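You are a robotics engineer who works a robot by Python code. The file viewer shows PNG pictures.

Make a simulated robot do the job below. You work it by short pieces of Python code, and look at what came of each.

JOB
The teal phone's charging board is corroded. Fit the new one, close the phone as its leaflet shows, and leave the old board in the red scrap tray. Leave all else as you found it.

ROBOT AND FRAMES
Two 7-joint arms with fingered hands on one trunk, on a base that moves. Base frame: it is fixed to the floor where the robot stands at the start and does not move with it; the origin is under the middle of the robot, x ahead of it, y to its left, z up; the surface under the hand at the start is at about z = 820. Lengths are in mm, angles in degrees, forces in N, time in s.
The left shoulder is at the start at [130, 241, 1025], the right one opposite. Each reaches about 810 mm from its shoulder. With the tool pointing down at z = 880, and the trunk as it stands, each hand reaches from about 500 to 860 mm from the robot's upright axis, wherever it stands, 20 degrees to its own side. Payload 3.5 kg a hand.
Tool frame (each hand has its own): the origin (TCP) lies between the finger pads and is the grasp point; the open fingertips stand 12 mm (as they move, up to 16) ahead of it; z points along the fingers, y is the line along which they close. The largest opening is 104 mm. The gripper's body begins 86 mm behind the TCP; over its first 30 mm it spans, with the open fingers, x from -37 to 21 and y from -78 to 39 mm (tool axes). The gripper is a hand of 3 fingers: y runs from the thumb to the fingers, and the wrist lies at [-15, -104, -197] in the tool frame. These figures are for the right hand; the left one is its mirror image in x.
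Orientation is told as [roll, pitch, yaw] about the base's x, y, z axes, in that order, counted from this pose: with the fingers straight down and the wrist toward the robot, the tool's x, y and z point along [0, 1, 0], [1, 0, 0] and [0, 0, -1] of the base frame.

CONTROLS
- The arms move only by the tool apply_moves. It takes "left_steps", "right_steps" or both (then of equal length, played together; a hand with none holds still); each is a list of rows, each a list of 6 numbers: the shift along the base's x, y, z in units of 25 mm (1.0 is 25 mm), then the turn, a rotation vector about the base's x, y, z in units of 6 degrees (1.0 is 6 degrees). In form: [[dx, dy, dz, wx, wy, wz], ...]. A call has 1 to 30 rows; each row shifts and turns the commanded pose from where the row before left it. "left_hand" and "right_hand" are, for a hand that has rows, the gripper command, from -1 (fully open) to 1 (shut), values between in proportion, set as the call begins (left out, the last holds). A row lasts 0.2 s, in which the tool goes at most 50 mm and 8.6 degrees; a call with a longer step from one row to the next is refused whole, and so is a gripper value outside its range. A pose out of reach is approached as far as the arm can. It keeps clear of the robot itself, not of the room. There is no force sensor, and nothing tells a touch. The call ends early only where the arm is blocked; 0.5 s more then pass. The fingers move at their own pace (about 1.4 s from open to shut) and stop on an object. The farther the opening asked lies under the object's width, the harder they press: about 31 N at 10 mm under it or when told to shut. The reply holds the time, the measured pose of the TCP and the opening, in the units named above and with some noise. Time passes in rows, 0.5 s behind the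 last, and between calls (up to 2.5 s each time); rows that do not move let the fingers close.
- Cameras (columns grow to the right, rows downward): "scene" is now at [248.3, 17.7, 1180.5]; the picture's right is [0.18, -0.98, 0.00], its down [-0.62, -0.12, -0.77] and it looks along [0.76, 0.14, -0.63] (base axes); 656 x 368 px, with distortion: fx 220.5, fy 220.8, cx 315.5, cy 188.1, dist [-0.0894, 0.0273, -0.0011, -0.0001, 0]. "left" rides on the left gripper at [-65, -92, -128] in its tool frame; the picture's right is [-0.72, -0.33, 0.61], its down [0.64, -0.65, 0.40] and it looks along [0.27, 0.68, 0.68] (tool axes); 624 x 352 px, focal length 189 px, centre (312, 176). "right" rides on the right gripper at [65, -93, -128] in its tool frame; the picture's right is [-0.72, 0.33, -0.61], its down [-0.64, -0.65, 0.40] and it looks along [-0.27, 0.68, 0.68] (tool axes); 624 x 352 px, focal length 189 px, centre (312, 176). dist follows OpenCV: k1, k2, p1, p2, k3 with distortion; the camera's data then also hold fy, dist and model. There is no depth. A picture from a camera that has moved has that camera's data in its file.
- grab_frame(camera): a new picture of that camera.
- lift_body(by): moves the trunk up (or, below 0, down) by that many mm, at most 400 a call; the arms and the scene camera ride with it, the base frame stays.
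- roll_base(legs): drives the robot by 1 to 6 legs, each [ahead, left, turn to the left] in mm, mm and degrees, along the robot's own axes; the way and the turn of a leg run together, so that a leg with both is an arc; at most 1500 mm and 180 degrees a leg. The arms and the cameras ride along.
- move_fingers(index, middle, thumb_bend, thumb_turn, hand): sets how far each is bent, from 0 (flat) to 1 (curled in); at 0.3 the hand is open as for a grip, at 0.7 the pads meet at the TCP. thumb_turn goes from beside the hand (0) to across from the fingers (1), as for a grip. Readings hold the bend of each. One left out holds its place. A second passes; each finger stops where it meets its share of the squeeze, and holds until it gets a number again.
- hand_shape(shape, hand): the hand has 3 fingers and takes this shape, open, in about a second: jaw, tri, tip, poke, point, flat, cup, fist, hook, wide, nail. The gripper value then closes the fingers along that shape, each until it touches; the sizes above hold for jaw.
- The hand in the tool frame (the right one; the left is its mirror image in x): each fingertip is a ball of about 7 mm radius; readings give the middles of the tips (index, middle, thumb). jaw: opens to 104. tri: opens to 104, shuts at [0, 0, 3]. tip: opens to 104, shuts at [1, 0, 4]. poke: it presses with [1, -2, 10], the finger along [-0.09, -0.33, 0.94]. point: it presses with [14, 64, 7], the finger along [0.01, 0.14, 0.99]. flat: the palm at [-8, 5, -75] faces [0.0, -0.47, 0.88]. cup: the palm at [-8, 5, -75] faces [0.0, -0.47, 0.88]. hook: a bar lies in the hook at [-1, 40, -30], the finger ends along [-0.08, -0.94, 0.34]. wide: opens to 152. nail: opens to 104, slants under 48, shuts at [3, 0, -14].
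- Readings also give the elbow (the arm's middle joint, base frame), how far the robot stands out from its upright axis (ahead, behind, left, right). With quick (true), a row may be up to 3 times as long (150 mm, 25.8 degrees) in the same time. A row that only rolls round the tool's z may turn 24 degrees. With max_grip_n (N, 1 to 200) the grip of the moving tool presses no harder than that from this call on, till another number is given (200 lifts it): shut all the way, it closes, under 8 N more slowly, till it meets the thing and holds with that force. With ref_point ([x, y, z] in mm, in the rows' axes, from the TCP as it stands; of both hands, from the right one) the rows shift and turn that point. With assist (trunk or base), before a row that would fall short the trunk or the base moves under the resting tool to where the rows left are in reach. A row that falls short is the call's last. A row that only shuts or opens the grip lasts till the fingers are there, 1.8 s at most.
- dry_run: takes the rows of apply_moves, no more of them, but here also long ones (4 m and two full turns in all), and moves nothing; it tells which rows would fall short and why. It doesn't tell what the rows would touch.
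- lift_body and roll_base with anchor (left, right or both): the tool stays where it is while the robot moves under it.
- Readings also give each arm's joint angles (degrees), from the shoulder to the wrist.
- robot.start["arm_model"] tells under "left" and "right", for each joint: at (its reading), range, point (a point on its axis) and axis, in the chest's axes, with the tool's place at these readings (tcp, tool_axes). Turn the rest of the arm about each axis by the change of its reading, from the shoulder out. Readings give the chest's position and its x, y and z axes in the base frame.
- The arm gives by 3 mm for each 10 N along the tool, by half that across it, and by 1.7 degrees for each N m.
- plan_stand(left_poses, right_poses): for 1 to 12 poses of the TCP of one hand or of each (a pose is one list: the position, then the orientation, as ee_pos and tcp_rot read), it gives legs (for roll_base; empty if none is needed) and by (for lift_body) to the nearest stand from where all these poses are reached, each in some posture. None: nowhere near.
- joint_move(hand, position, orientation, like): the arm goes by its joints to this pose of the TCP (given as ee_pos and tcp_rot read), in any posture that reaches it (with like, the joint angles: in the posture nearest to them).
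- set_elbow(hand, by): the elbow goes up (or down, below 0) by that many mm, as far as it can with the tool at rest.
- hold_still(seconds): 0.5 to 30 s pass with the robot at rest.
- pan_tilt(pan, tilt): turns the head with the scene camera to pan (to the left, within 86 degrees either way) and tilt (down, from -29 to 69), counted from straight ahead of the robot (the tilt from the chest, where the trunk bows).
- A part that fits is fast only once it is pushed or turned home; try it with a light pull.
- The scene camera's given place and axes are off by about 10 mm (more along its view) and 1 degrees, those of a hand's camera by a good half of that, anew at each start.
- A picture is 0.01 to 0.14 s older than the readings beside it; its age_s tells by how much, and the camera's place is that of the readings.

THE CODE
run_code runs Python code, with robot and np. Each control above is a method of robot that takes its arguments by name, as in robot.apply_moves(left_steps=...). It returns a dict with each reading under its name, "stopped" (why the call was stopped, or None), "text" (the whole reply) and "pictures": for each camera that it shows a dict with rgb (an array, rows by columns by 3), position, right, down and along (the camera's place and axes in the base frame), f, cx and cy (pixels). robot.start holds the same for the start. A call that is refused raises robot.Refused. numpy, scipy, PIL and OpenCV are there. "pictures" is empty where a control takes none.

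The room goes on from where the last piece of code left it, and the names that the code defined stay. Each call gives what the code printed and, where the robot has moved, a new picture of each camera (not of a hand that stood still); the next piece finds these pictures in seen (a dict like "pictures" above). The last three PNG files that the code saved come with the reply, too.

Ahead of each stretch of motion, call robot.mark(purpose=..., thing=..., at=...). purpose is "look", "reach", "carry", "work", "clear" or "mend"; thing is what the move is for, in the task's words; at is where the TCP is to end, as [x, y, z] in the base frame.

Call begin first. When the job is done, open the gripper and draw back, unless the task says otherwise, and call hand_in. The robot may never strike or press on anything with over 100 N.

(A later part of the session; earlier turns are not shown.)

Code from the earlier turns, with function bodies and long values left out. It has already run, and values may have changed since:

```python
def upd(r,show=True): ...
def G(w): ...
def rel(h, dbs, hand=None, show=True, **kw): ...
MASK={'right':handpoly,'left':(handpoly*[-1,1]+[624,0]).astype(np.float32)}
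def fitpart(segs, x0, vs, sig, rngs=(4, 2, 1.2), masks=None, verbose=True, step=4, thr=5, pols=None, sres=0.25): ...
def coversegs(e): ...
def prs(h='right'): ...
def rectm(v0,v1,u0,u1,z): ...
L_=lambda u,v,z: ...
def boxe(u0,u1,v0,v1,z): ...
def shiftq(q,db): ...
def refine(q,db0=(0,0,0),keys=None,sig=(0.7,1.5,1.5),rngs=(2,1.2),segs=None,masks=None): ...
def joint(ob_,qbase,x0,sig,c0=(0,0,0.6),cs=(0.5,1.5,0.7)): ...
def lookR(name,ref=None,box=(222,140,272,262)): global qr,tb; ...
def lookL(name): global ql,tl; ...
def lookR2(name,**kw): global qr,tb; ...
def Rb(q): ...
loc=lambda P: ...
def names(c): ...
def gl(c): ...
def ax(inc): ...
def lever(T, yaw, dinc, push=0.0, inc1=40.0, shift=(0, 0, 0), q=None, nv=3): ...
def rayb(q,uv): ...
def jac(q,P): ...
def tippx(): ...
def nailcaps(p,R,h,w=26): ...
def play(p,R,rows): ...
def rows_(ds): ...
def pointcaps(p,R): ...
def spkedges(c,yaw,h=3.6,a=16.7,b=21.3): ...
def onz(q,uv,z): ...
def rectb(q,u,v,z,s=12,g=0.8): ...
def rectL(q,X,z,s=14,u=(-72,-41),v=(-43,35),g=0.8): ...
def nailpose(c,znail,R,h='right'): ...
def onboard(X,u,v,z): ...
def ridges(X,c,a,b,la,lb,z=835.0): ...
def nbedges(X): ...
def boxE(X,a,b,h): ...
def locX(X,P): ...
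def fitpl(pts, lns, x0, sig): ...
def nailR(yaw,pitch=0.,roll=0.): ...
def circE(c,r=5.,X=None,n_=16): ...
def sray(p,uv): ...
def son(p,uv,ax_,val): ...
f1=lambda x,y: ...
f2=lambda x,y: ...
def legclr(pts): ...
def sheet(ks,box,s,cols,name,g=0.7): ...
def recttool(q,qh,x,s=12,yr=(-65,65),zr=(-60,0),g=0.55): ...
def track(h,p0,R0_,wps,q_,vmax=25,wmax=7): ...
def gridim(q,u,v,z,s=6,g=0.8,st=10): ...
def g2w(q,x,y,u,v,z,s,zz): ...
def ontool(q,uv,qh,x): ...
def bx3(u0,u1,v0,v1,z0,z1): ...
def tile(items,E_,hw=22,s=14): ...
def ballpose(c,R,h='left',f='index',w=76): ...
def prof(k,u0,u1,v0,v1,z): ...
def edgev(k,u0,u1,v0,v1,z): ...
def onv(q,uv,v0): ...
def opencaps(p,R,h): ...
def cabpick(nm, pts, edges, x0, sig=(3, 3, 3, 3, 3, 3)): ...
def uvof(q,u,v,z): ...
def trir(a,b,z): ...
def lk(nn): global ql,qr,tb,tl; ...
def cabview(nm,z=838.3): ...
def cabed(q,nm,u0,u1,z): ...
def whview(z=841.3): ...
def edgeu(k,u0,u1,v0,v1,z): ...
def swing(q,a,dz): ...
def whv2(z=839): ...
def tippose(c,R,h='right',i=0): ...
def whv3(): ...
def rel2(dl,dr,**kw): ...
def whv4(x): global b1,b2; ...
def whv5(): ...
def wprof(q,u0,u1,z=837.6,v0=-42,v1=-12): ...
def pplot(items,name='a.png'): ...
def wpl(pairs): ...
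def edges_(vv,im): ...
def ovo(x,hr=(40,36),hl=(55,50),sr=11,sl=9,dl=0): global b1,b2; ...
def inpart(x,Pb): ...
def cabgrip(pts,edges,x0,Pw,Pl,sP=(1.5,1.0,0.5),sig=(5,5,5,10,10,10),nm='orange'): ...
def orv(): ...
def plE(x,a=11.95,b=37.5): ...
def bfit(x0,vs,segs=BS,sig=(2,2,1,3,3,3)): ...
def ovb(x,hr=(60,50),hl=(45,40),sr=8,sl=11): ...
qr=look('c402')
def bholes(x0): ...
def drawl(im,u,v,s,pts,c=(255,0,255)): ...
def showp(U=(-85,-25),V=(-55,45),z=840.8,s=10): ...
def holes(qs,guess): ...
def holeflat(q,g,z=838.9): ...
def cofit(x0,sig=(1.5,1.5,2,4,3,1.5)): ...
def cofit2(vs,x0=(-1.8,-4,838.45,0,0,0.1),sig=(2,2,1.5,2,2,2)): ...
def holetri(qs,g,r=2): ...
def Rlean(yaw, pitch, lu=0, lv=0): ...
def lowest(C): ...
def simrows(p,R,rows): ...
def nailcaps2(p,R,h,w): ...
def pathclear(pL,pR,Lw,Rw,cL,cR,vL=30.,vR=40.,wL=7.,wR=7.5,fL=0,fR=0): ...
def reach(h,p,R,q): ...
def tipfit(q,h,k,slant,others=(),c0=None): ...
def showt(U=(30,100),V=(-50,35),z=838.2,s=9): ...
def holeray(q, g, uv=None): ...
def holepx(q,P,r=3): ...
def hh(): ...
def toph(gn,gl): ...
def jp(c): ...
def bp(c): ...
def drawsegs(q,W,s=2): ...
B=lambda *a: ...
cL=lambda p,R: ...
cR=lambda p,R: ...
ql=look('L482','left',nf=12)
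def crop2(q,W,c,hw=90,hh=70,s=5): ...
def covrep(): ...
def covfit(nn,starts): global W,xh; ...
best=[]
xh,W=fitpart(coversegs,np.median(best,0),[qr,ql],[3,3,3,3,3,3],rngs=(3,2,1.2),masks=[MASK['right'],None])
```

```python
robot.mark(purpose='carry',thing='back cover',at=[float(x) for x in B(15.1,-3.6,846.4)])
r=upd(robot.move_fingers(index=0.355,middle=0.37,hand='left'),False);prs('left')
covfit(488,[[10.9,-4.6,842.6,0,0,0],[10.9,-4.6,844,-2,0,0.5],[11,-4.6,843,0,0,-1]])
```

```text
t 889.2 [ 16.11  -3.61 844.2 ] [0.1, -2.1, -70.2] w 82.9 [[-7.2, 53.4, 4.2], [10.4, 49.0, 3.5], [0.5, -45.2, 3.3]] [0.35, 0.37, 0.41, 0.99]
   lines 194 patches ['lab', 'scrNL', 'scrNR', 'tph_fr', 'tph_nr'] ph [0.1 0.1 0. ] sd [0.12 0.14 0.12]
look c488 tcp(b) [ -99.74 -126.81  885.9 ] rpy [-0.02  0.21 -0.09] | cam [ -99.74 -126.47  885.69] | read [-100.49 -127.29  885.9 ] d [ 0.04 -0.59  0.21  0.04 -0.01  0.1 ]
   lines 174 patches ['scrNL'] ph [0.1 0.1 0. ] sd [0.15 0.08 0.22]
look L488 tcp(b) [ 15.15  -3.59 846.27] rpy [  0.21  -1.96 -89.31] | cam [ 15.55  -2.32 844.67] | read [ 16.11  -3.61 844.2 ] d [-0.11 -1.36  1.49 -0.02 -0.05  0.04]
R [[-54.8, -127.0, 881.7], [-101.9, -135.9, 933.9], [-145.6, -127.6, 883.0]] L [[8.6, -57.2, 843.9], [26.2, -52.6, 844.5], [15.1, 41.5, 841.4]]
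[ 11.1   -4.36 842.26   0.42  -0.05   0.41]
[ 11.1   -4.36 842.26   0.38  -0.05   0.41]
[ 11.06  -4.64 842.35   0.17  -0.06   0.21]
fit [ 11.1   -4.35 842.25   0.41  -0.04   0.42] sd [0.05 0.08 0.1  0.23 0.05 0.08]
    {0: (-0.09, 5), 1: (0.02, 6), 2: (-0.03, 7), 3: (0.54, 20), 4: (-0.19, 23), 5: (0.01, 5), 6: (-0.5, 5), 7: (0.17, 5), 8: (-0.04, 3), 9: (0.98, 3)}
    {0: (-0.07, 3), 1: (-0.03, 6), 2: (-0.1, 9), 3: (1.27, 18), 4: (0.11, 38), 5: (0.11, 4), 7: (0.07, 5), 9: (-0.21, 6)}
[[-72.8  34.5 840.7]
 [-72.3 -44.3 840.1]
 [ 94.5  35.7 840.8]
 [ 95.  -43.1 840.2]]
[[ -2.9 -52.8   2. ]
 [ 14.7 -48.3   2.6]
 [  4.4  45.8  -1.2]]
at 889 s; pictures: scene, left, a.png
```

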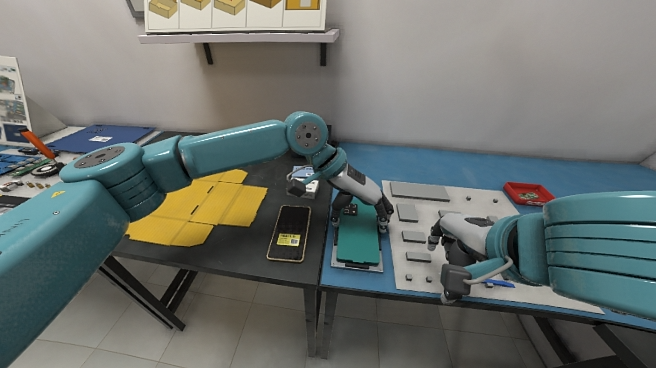

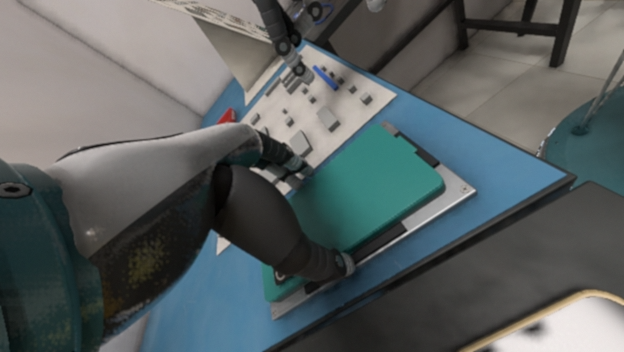

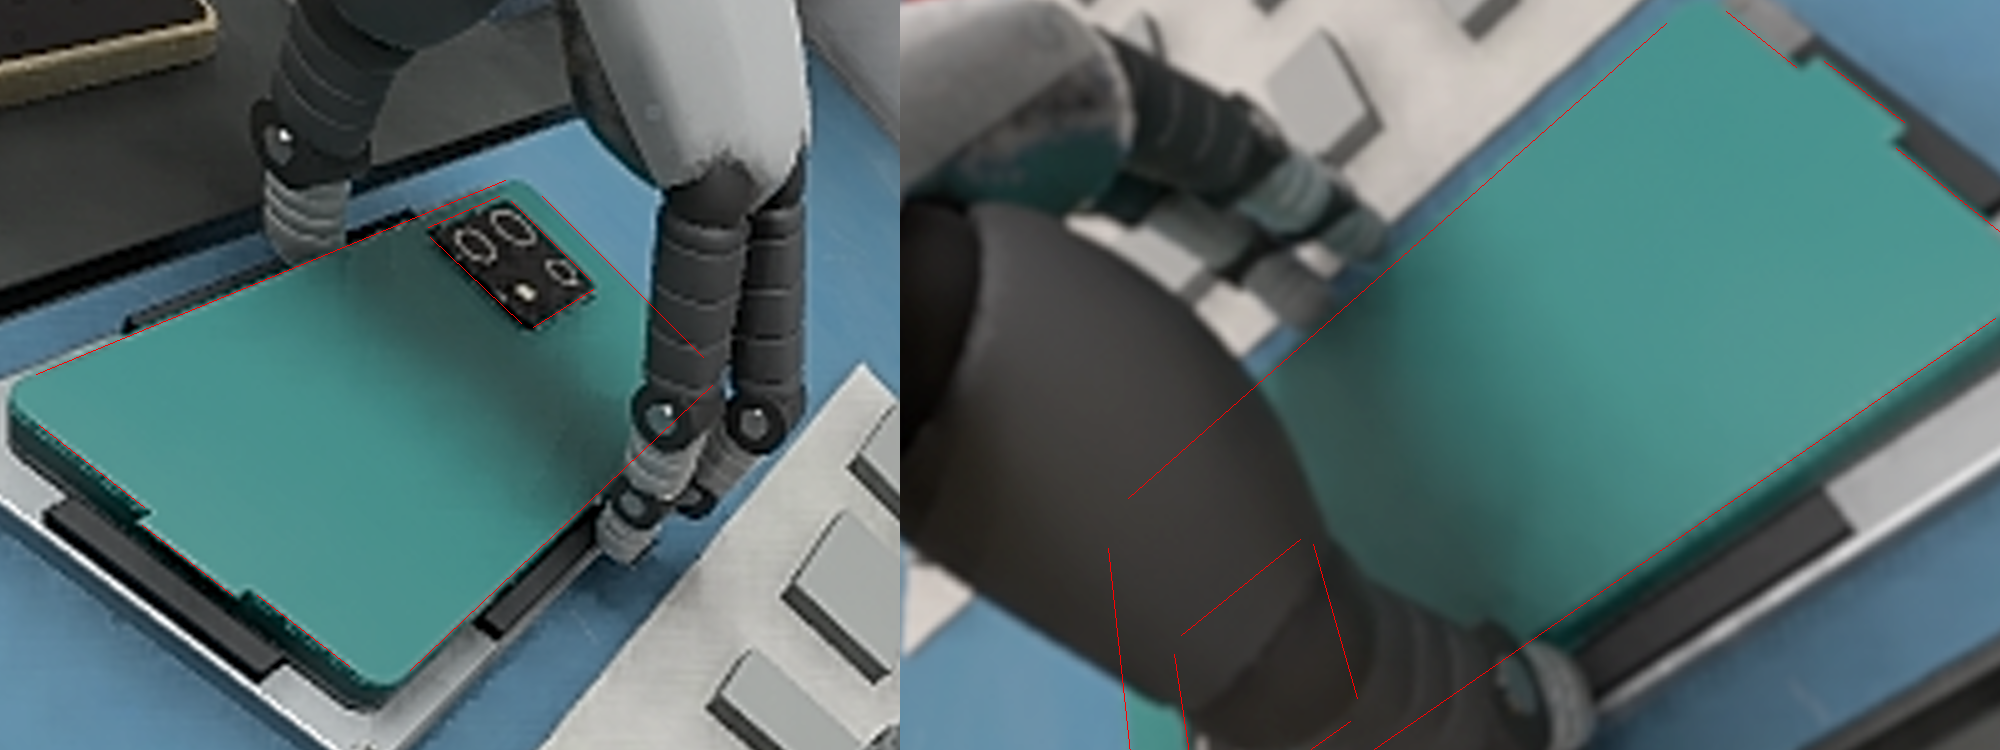

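```python
robot.mark(purpose='clear',thing='back cover',at=[float(x) for x in B(12,-4.2,866)])
rel('left',[(0,0,0.5),(0,0,5),(-1,-0.3,8,1.0,0,-0.3),(-2,-0.4,7,1.0,0,-0.4)],hand=G(92))
covfit(489,[[10.9,-4.6,842.6,0,0,0],[11.5,-4.2,842.6,0,0,0.6],[10.5,-5,842.6,0,0,-0.4]])
```

```text
t 890.6 stop None [ 12.34  -3.78 862.4 ] [-0.1, -0.5, -70.7] w 93.3 [[-6.6, 53.3, 4.1], [10.3, 53.9, 4.7], [-0.6, -54.1, 3.0]]
   lines 193 patches ['lab', 'scrNL', 'scrNR', 'tph_fr', 'tph_nr'] ph [0.1 0.1 0. ] sd [0.12 0.13 0.12]
look c489 tcp(b) [ -99.55 -126.81  885.93] rpy [-0.02  0.21 -0.09] | cam [ -99.49 -126.34  885.78] | read [-100.26 -127.26  885.9 ] d [ 0.04 -0.73  0.15  0.05 -0.01  0.1 ]
   lines 160 patches ['scrNL'] ph [0.1 0.1 0. ] sd [0.17 0.1  0.24]
look L489 tcp(b) [ 11.3   -3.52 863.68] rpy [ -0.1   -0.44 -89.89] | cam [ 12.04  -1.32 862.2 ] | read [ 12.34  -3.78 862.4 ] d [-0.11 -2.34  1.39 -0.02 -0.04  0.04]
R [[-54.6, -127.0, 881.8], [-101.7, -135.9, 933.9], [-145.4, -127.6, 883.0]] L [[4.8, -56.9, 860.0], [21.7, -57.4, 859.4], [10.6, 50.6, 860.3]]
[ 10.98  -4.65 842.32  -0.23   0.04   0.01]
[ 10.98  -4.64 842.31  -0.22   0.04   0.02]
[ 10.98  -4.64 842.32  -0.23   0.04   0.01]
fit [ 10.97  -4.64 842.34  -0.24   0.03   0.02] sd [0.06 0.09 0.1  0.2  0.06 0.09]
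    {0: (-0.11, 5), 1: (0.04, 6), 2: (-0.05, 10), 3: (0.54, 17), 4: (-0.56, 24), 5: (0.02, 5), 6: (-0.3, 5), 7: (0.27, 5), 8: (-0.6, 3), 9: (0.21, 3)}
    {0: (0.73, 3), 1: (-0.1, 6), 2: (-0.1, 7), 3: (0.2, 11), 4: (-0.13, 36), 5: (0.36, 4), 7: (0.04, 5), 8: (-0.41, 2), 9: (0.46, 5)}
[[-72.7  34.7 840.4]
 [-72.7 -44.1 840.7]
 [ 94.6  34.8 840.3]
 [ 94.6 -44.  840.7]]
[[ -6.2 -52.3  17.4]
 [ 10.7 -52.9  16.8]
 [ -0.4  55.1  18.2]]
at 891 s; pictures: scene, left, a.png
```

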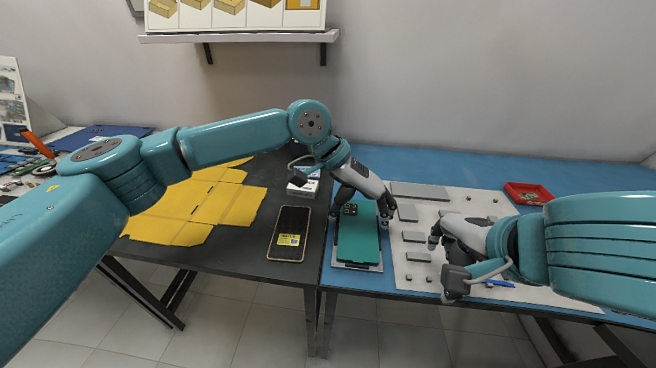

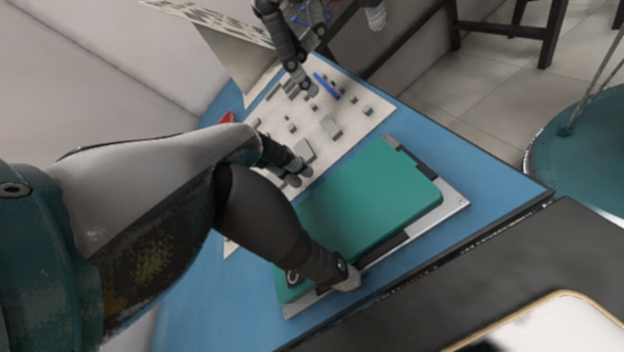

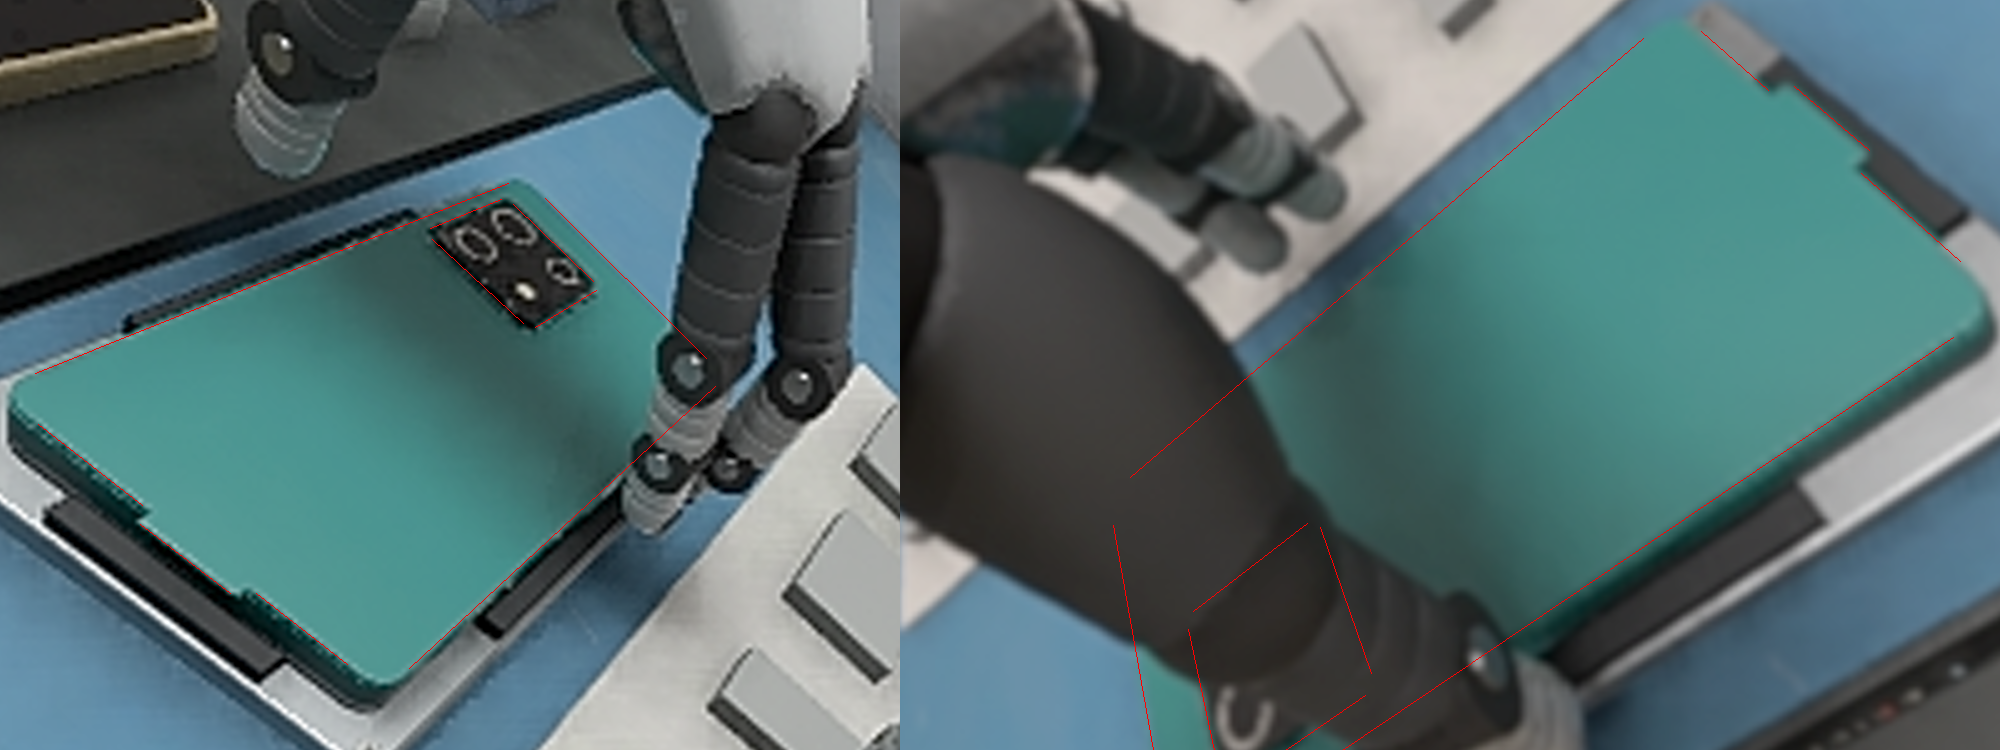

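```python
robot.mark(purpose='work',thing='back cover',at=[float(x) for x in B(10,-4.3,850)])
rel('left',[(-0.2,-0.1,-0.3)]*6+[(0,0,-3),(0,0,-3),(0,0,-2.5),(0,0,-2.5),(0,0,-2.5),(0,0,-2),(0,0,-2)],hand=1,max_grip_n=12)
covfit(490,[[10.9,-4.6,842.6,0,0,0],[11.5,-4.2,842.6,0,0,0.6],[10.5,-5,842.6,0,0,-0.4]])
```

```text
t 896.9 stop None [ 11.1  -4.3 852. ] [0.0, -0.5, -70.6] w 0.1 [[-5.8, 2.5, 3.6], [11.0, 0.8, 3.7], [0.2, -4.9, 2.1]]
   lines 194 patches ['lab', 'scrNL', 'scrNR', 'tph_fr', 'tph_nr'] ph [0.1 0.1 0. ] sd [0.12 0.15 0.12]
look c490 tcp(b) [ -99.69 -126.23  886.44] rpy [-0.03  0.19 -0.09] | cam [ -99.93 -125.19  885.79] | read [ -99.86 -125.81  885.2 ] d [ 0.54 -0.85  0.61 -0.   -0.02 -0.03]
   lines 169 patches ['scrNL'] ph [0.1 0.1 0. ] sd [0.16 0.09 0.22]
look L490 tcp(b) [  9.67  -5.75 854.89] rpy [  0.17  -0.53 -89.76] | cam [ 11.17  -4.87 853.94] | read [ 11.1  -4.3 852. ] d [-1.2  -1.4   0.94  0.   -0.01  0.04]
R [[-54.7, -126.4, 882.3], [-101.8, -135.3, 934.5], [-145.5, -127.1, 883.5]] L [[3.9, -8.3, 851.3], [20.7, -6.5, 851.2], [9.9, -0.9, 852.7]]
[ 11.05  -3.97 842.29   0.27  -0.06   0.19]
[ 11.06  -3.94 842.28   0.33  -0.06   0.24]
[ 11.05  -3.94 842.28   0.32  -0.06   0.24]
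fit [ 11.06  -3.92 842.27   0.36  -0.06   0.25] sd [0.05 0.08 0.09 0.21 0.05 0.09]
    {0: (-0.07, 5), 1: (-0.01, 6), 2: (-0.15, 8), 3: (0.54, 18), 4: (-0.15, 20), 5: (0.05, 5), 6: (-0.3, 4), 7: (0.1, 5), 8: (-1.02, 2)}
    {0: (0.2, 4), 1: (-0.13, 6), 2: (-0.03, 14), 3: (0.39, 5), 4: (-0.02, 46), 5: (0.14, 4), 6: (-0.08, 7), 7: (-0.05, 7), 8: (0.55, 5), 9: (-0.25, 7)}
[[-72.8  35.1 840.6]
 [-72.4 -43.7 840.1]
 [ 94.5  35.9 840.8]
 [ 94.9 -42.9 840.3]]
[[-7.2 -4.3  9.1]
 [ 9.6 -2.6  9. ]
 [-1.2  3.1 10.5]]
at 897 s; pictures: scene, left, a.png
```

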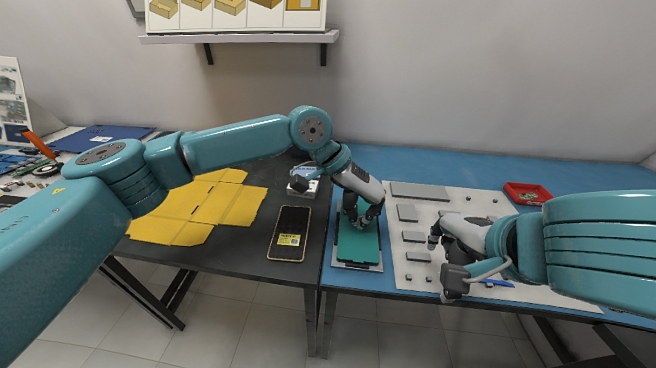

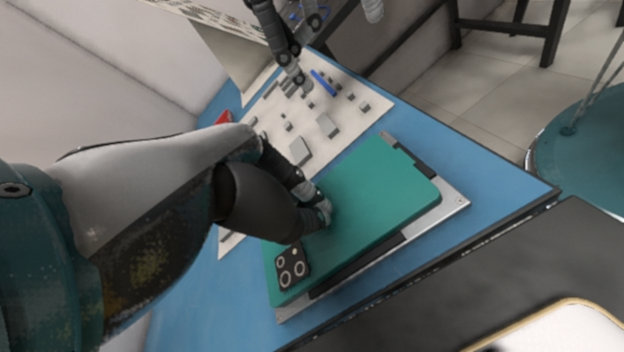

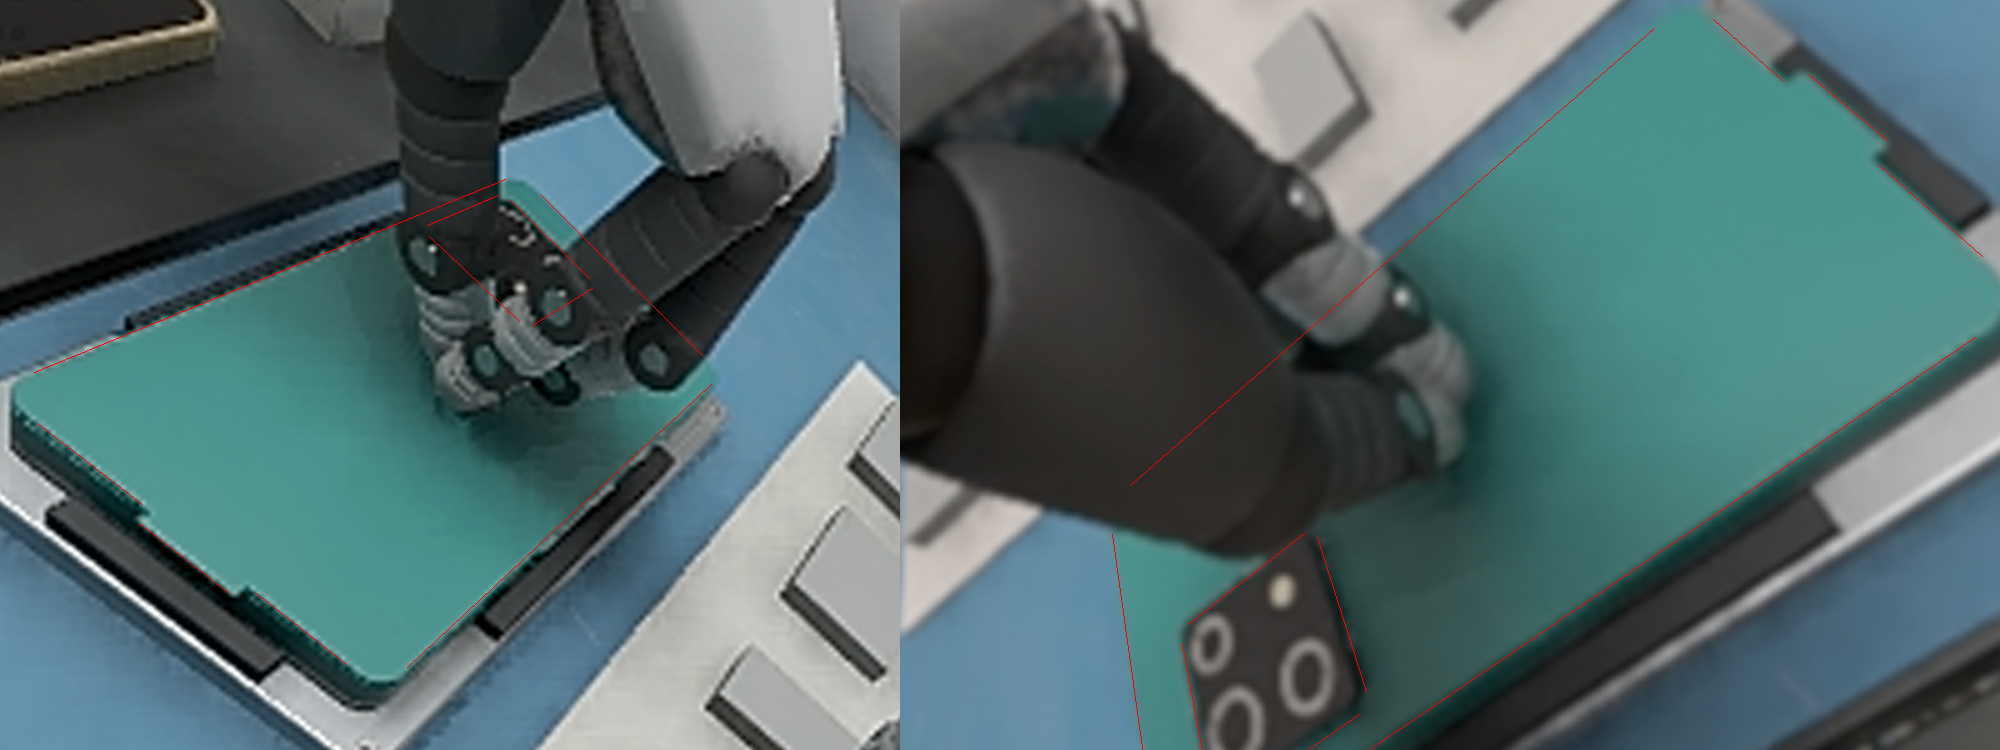

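```python
robot.mark(purpose='work',thing='back cover',at=[float(x) for x in B(27.5,8,857)])
rel('left',[(0,0,5),(0,0,5),(0.5,1,3.0),(4,7,0),(5,5,0),(4,0.5,0),(2.5,0,0),(2.0,0,0)])
covfit(491,[[10.9,-4.4,842.6,0,0,0],[13,-4.2,842.6,0,0,0.6],[12,-5,842.6,0,0,-0.4]])
```

```text
t 898.8 stop None [ 28.27   8.77 855.5 ] [-0.1, -0.3, -70.6] w 0.1 [[-5.7, 3.7, 3.8], [11.0, 0.8, 3.7], [0.2, -4.9, 2.1]]
   lines 197 patches ['lab', 'scrNL', 'scrNR', 'tph_fr', 'tph_nr'] ph [0.1 0.1 0. ] sd [0.12 0.16 0.13]
look c491 tcp(b) [ -98.83 -126.61  886.18] rpy [-0.01  0.24 -0.08] | cam [ -99.28 -126.03  885.77] | read [ -97.87 -127.67  885.6 ] d [ 0.6  -0.62  0.45  0.06  0.    0.05]
   lines 174 patches ['scrNL'] ph [0.1 0.1 0. ] sd [0.18 0.1  0.25]
look L491 tcp(b) [ 27.95   6.66 858.17] rpy [ -0.06  -0.24 -89.82] | cam [ 28.87   7.42 857.85] | read [ 28.27   8.77 855.5 ] d [-0.76 -1.11  0.26  0.   -0.04  0.05]
R [[-53.8, -126.8, 882.0], [-100.9, -135.7, 934.2], [-144.6, -127.4, 883.3]] L [[22.3, 2.9, 854.4], [39.0, 5.9, 854.5], [28.1, 11.5, 856.1]]
[ 10.98  -4.26 842.22  -0.05   0.07   0.03]
[ 10.98  -4.27 842.22  -0.06   0.06   0.02]
[ 10.98  -4.27 842.22  -0.05   0.06   0.02]
fit [ 10.98  -4.27 842.22  -0.06   0.06   0.03] sd [0.06 0.08 0.1  0.21 0.06 0.08]
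    {0: (-0.03, 5), 1: (0.01, 6), 2: (-0.01, 7), 3: (0.53, 20), 4: (-0.5, 23), 5: (0.02, 5), 6: (-0.74, 5), 7: (-0.84, 4), 8: (0.14, 3), 9: (0.07, 3)}
    {0: (0.46, 3), 1: (-0.15, 5), 2: (0.02, 9), 3: (0.84, 14), 4: (-0.14, 46), 5: (0.25, 4), 6: (-0.12, 2), 7: (-0.1, 6), 9: (0.1, 7)}
[[-72.7  35.1 840.5]
 [-72.7 -43.7 840.6]
 [ 94.6  35.2 840.3]
 [ 94.6 -43.6 840.4]]
[[11.3  7.2 12.2]
 [28.  10.1 12.3]
 [17.1 15.8 13.9]]
at 899 s; pictures: scene, left, a.png
```

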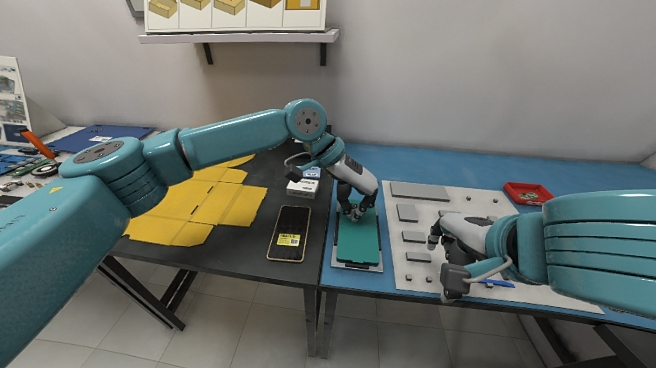

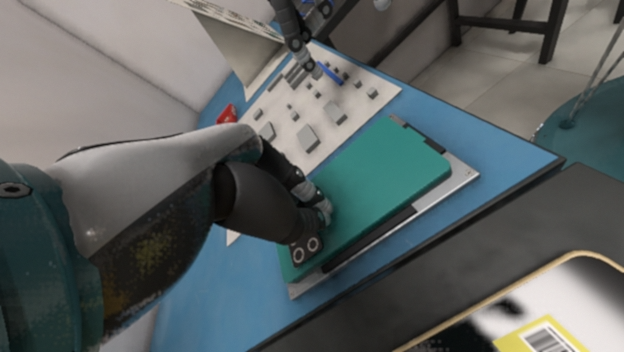

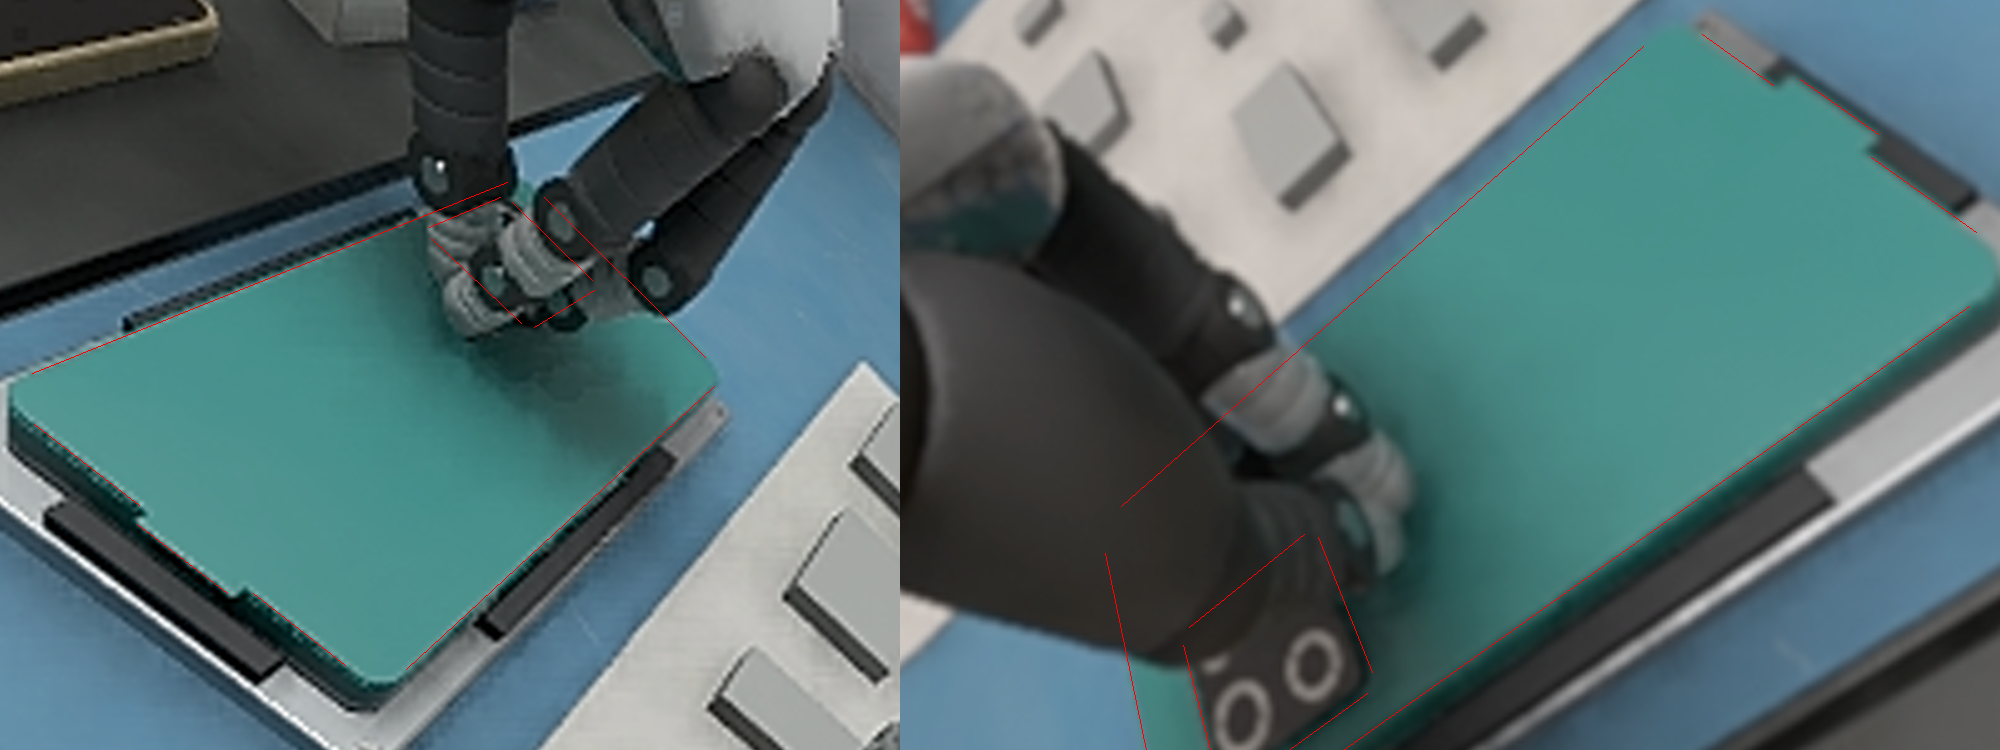

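```python
robot.mark(purpose='work',thing='back cover',at=[float(x) for x in B(28,8,856)])
rel('left',[(-4,0.7,0),(-2.5,0.7,-1.5),(0,0,-1.0),(2.5,0,0),(2.0,0,0),(2.0,0,0)])
covfit(492,[[10.9,-4.4,842.6,0,0,0],[13,-4.2,842.6,0,0,0.6],[15,-4.5,842.6,0,0,-0.4]])
```

```text
t 900.2 stop None [ 28.24  10.79 854.3 ] [-0.1, -0.3, -70.6] w 0.1 [[-5.7, 3.7, 3.8], [11.0, 0.8, 3.7], [0.2, -4.9, 2.1]]
   lines 195 patches ['lab', 'scrNL', 'scrNR', 'tph_fr', 'tph_nr'] ph [0.1 0.1 0. ] sd [0.12 0.17 0.14]
look c492 tcp(b) [ -98.88 -126.55  886.17] rpy [-0.02  0.22 -0.08] | cam [ -99.36 -126.    885.88] | read [ -97.96 -127.64  885.7 ] d [ 0.59 -0.58  0.31  0.06 -0.01  0.05]
   lines 172 patches ['scrNL'] ph [0.1 0.1 0. ] sd [0.17 0.09 0.25]
look L492 tcp(b) [ 27.05   9.31 856.2 ] rpy [ -0.12  -0.2  -89.85] | cam [ 27.69  10.04 854.93] | read [ 28.24  10.79 854.3 ] d [-0.49 -0.97  1.21 -0.   -0.03  0.05]
R [[-53.9, -126.7, 882.0], [-101.0, -135.6, 934.2], [-144.7, -127.4, 883.2]] L [[21.4, 5.6, 852.4], [38.0, 8.5, 852.5], [27.2, 14.2, 854.1]]
[ 11.1   -3.84 842.09   0.54   0.08   0.41]
[ 11.1   -3.84 842.09   0.54   0.08   0.42]
[ 11.    -4.72 842.29  -0.28   0.05  -0.03]
fit [ 11.1   -3.84 842.09   0.55   0.07   0.42] sd [0.05 0.08 0.1  0.22 0.06 0.09]
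    {0: (-0.02, 5), 1: (0.0, 6), 2: (-0.06, 9), 3: (0.54, 19), 4: (-0.12, 21), 5: (0.0, 5), 6: (-1.32, 5), 7: (-0.63, 4), 8: (-0.22, 3), 9: (-0.85, 3)}
    {0: (0.16, 3), 1: (-0.07, 5), 2: (0.05, 9), 3: (1.26, 11), 4: (-0.12, 43), 5: (0.09, 4), 6: (0.03, 2), 7: (-0.02, 5), 9: (1.1, 7)}
[[-72.8  35.  840.8]
 [-72.3 -43.8 840. ]
 [ 94.5  36.2 840.6]
 [ 95.  -42.6 839.8]]
[[10.3  9.4 10.3]
 [27.  12.3 10.3]
 [16.3 18.  11.8]]
at 900 s; pictures: scene, a.png
```

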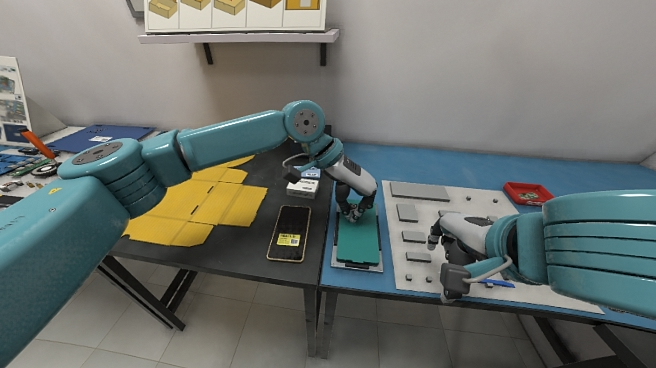

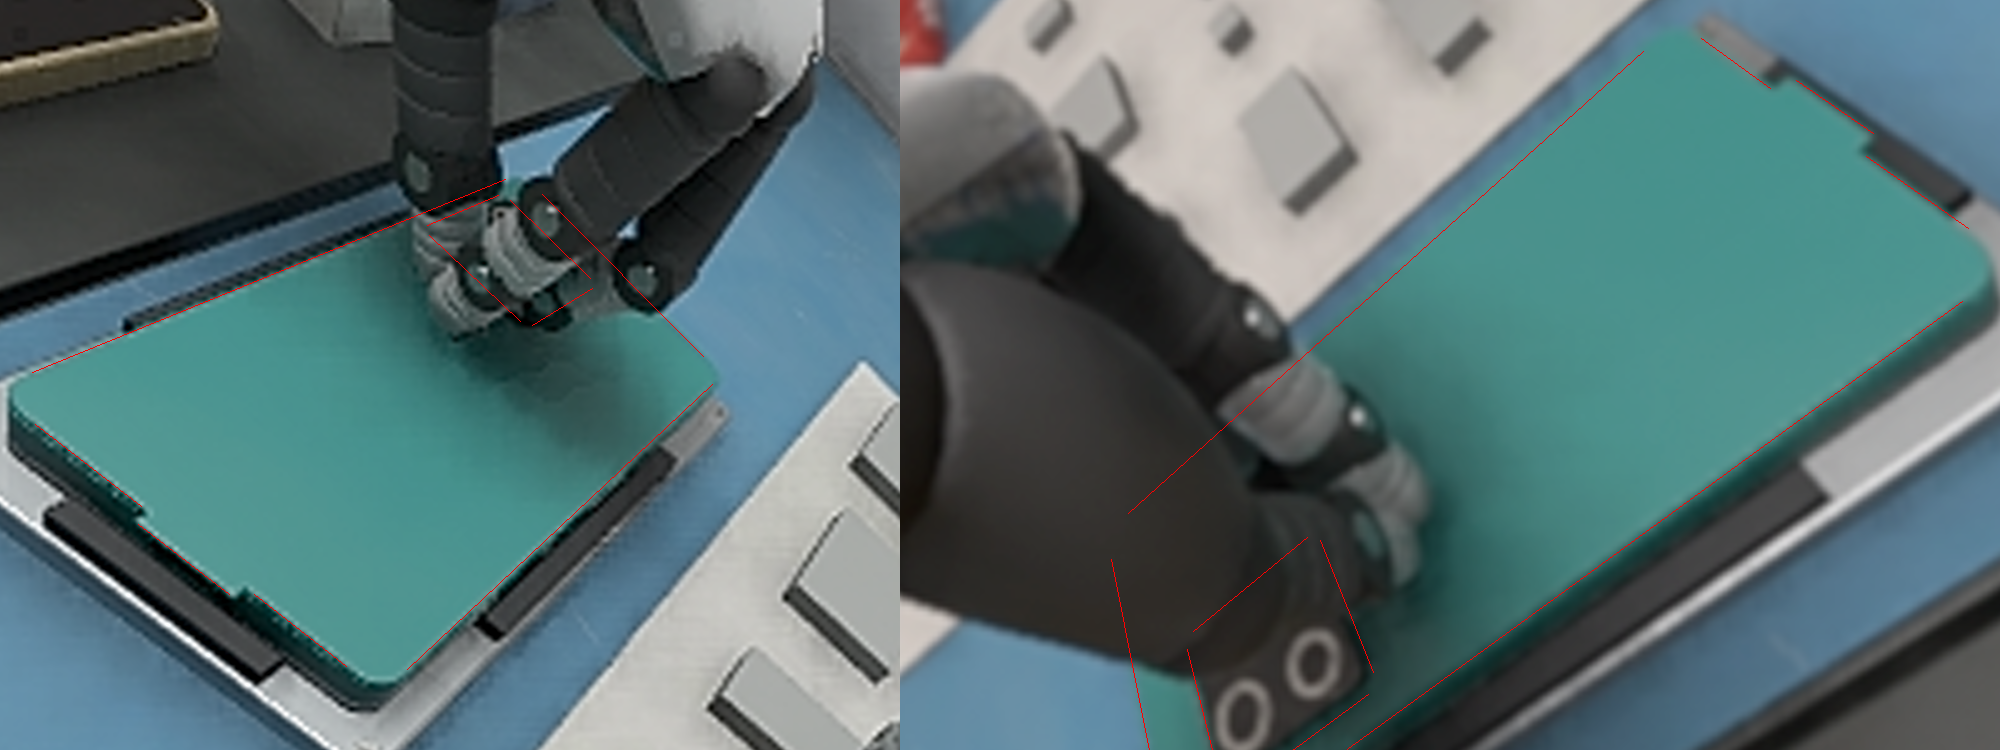

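```python
robot.mark(purpose='work',thing='back cover',at=[float(x) for x in B(31,9.3,855.7)])
rel('left',[(1.5,0,-0.5),(1.5,0,-0.1),(1.3,0,0)])
covfit(493,[[10.9,-4.4,842.6,0,0,0],[13,-4.2,842.6,0,0,0.6],[15,-4.5,842.6,0,0,-0.4]])
```

```text
t 901.0 stop None [ 28.74  10.72 854.2 ] [-0.5, -0.2, -70.7] w 0.1 [[-5.7, 3.7, 3.8], [11.4, 0.0, 2.0], [0.2, -4.9, 2.1]]
   lines 192 patches ['lab', 'scrNL', 'scrNR', 'tph_fr', 'tph_nr'] ph [0.1 0.1 0. ] sd [0.12 0.16 0.14]
look c493 tcp(b) [ -99.68 -126.58  886.54] rpy [-0.    0.17 -0.06] | cam [ -99.35 -125.13  886.59] | read [ -99.46 -126.16  886.  ] d [ 0.23 -1.49  0.    0.04  0.02 -0.05]
   lines 172 patches ['scrNL'] ph [0.1 0.1 0. ] sd [0.17 0.09 0.25]
look L493 tcp(b) [ 27.57   9.18 856.13] rpy [ -0.5   -0.13 -90.01] | cam [ 27.71  10.01 854.49] | read [ 28.74  10.72 854.2 ] d [-0.01 -0.95  1.59 -0.   -0.03  0.08]
R [[-54.7, -126.7, 882.4], [-101.8, -135.7, 934.5], [-145.5, -127.4, 883.6]] L [[21.8, 5.5, 852.4], [39.0, 9.2, 854.0], [27.8, 14.1, 854.0]]
[ 11.16  -3.75 842.     0.62   0.13   0.32]
[ 11.15  -3.75 842.01   0.6    0.13   0.31]
[ 11.13  -4.68 844.4    0.21  -1.49  -0.07]
fit [ 11.16  -3.75 842.     0.62   0.13   0.32] sd [0.05 0.08 0.1  0.22 0.06 0.09]
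    {0: (-0.03, 5), 1: (-0.0, 6), 2: (-0.07, 9), 3: (0.55, 19), 4: (-0.11, 21), 5: (0.06, 5), 6: (-1.03, 5), 7: (-0.53, 4), 8: (-0.12, 2), 9: (-0.69, 3)}
    {0: (0.05, 3), 1: (-0.05, 5), 2: (0.04, 9), 3: (1.06, 9), 4: (-0.05, 46), 5: (0.11, 4), 6: (-0.22, 2), 7: (-0.05, 5), 9: (0.16, 7)}
[[-72.7  35.2 840.8]
 [-72.3 -43.6 840. ]
 [ 94.6  36.1 840.4]
 [ 95.  -42.7 839.6]]
[[10.7  9.3 10.3]
 [27.8 12.9 11.9]
 [16.7 17.9 11.9]]
at 901 s; pictures: scene, a.png
```

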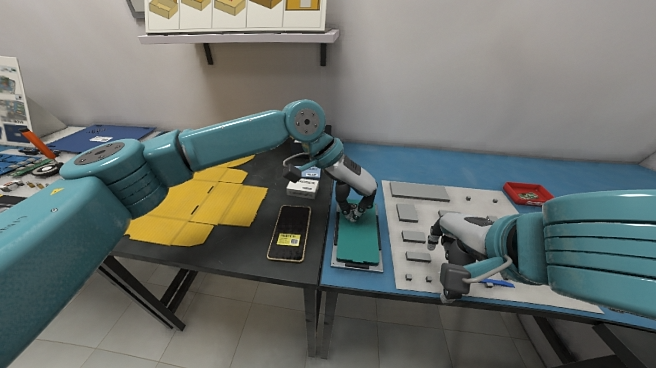

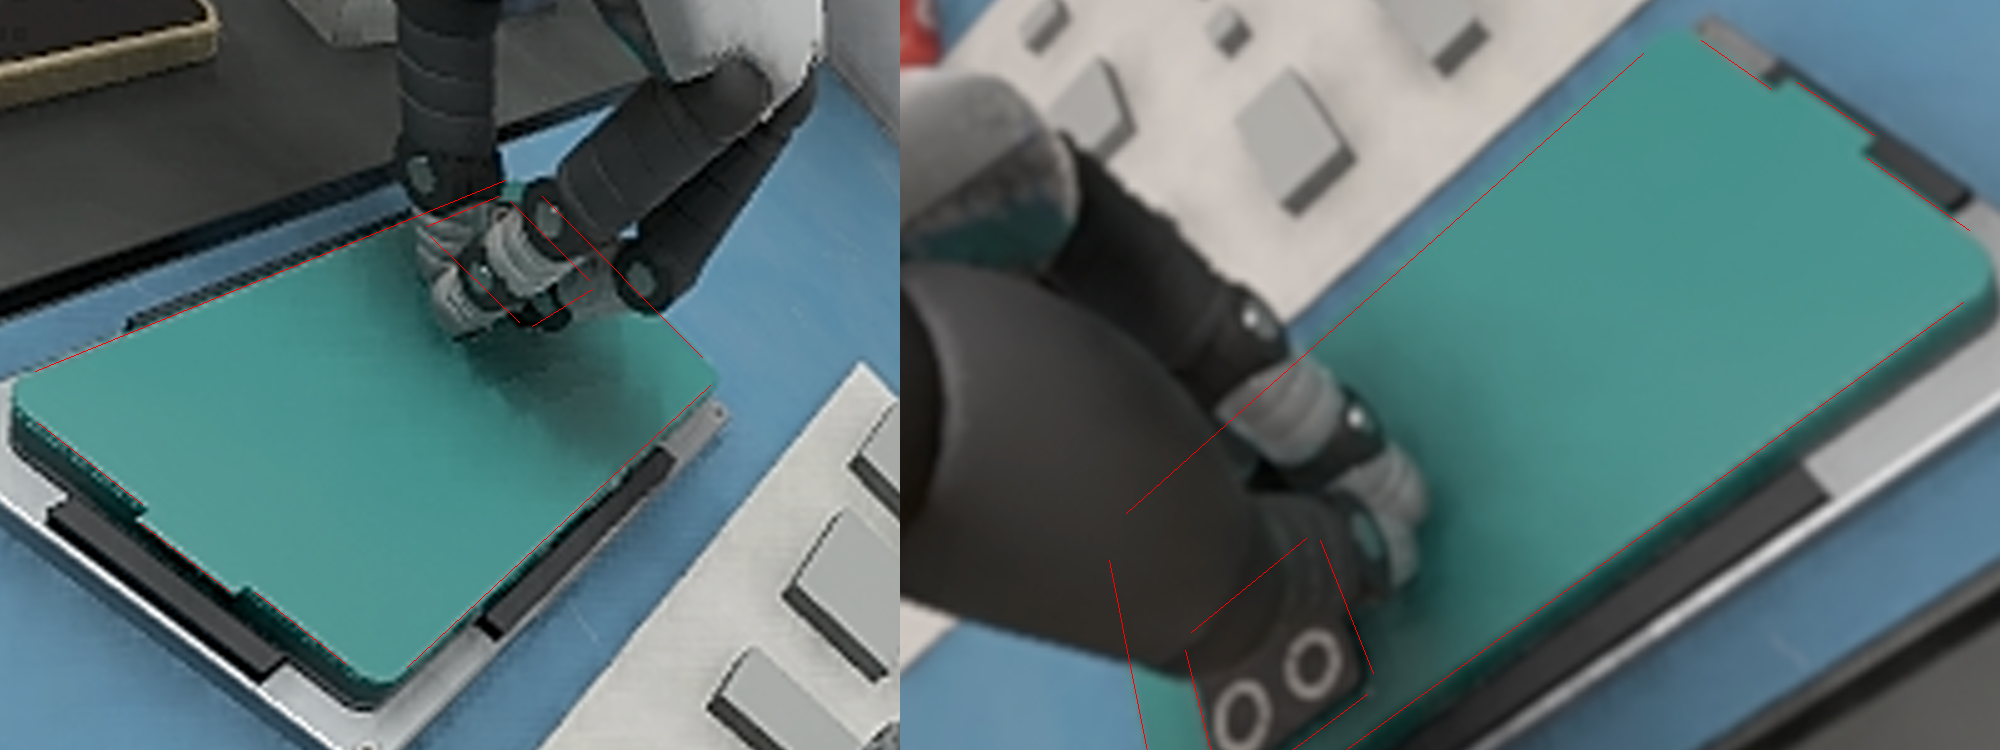

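```python
robot.mark(purpose='work',thing='camera glass',at=[float(x) for x in B(56,13.9,857)])
rel('left',[(-4.5,0,1.5),(0,0.5,5),(12,2,2),(12,1.5,0),(5,0.5,-2.5),(0,0,-3.5),(0,0,-3),(0,0,-2.5)])
covfit(494,[[10.9,-4.4,842.6,0,0,0],[11.5,-4.2,842.6,0,0,0.6],[10.5,-4.5,842.6,0,0,-0.4]])
```

```text
t 902.8 stop None [ 57.38  16.29 856.1 ] [0.1, -0.4, -70.5] w 0.1 [[-6.4, 1.4, 3.8], [10.7, 0.6, 3.2], [0.2, -4.9, 2.1]]
   lines 193 patches ['lab', 'scrNL', 'scrNR', 'tph_fr', 'tph_nr'] ph [0.1 0.1 0. ] sd [0.12 0.14 0.13]
look c494 tcp(b) [ -99.35 -126.15  886.47] rpy [-0.03  0.16 -0.06] | cam [ -99.   -124.71  886.48] | read [ -99.04 -125.88  885.9 ] d [ 0.18 -1.44  0.    0.03 -0.   -0.06]
   lines 187 patches ['scrNL'] ph [0.1 0.1 0. ] sd [0.2  0.09 0.25]
look L494 tcp(b) [ 56.71  14.58 857.8 ] rpy [  0.05  -0.34 -89.79] | cam [ 56.43  15.58 856.25] | read [ 57.38  16.29 856.1 ] d [ 0.42 -0.94  1.48 -0.01 -0.04  0.08]
R [[-54.4, -126.3, 882.3], [-101.5, -135.2, 934.5], [-145.2, -127.0, 883.5]] L [[50.3, 13.1, 854.0], [67.4, 14.0, 854.6], [56.9, 19.5, 855.7]]
[ 11.09  -4.03 842.16   0.32  -0.02   0.2 ]
[ 11.09  -4.03 842.17   0.33  -0.03   0.2 ]
[ 10.77  -4.83 842.31  -0.92   0.23  -0.47]
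fit [ 10.95  -4.53 842.21  -0.32   0.1   -0.16] sd [0.06 0.09 0.1  0.21 0.06 0.09]
    {0: (-0.06, 5), 1: (0.04, 6), 2: (0.07, 8), 3: (0.27, 20), 4: (-0.85, 24), 5: (0.02, 5), 6: (-0.42, 5), 7: (-0.29, 4), 8: (-1.21, 3), 9: (0.04, 3)}
    {0: (0.89, 4), 1: (0.0, 6), 2: (0.18, 2), 3: (0.55, 32), 4: (-0.28, 46), 5: (0.27, 4), 6: (1.37, 6), 7: (-0.17, 2), 8: (-0.05, 5), 9: (0.45, 8)}
[[-72.6  35.1 840.3]
 [-72.8 -43.7 840.8]
 [ 94.7  34.6 840. ]
 [ 94.5 -44.2 840.5]]
[[39.3 17.7 12. ]
 [56.4 18.6 12.6]
 [45.9 24.1 13.7]]
at 903 s; pictures: scene, left, a.png
```

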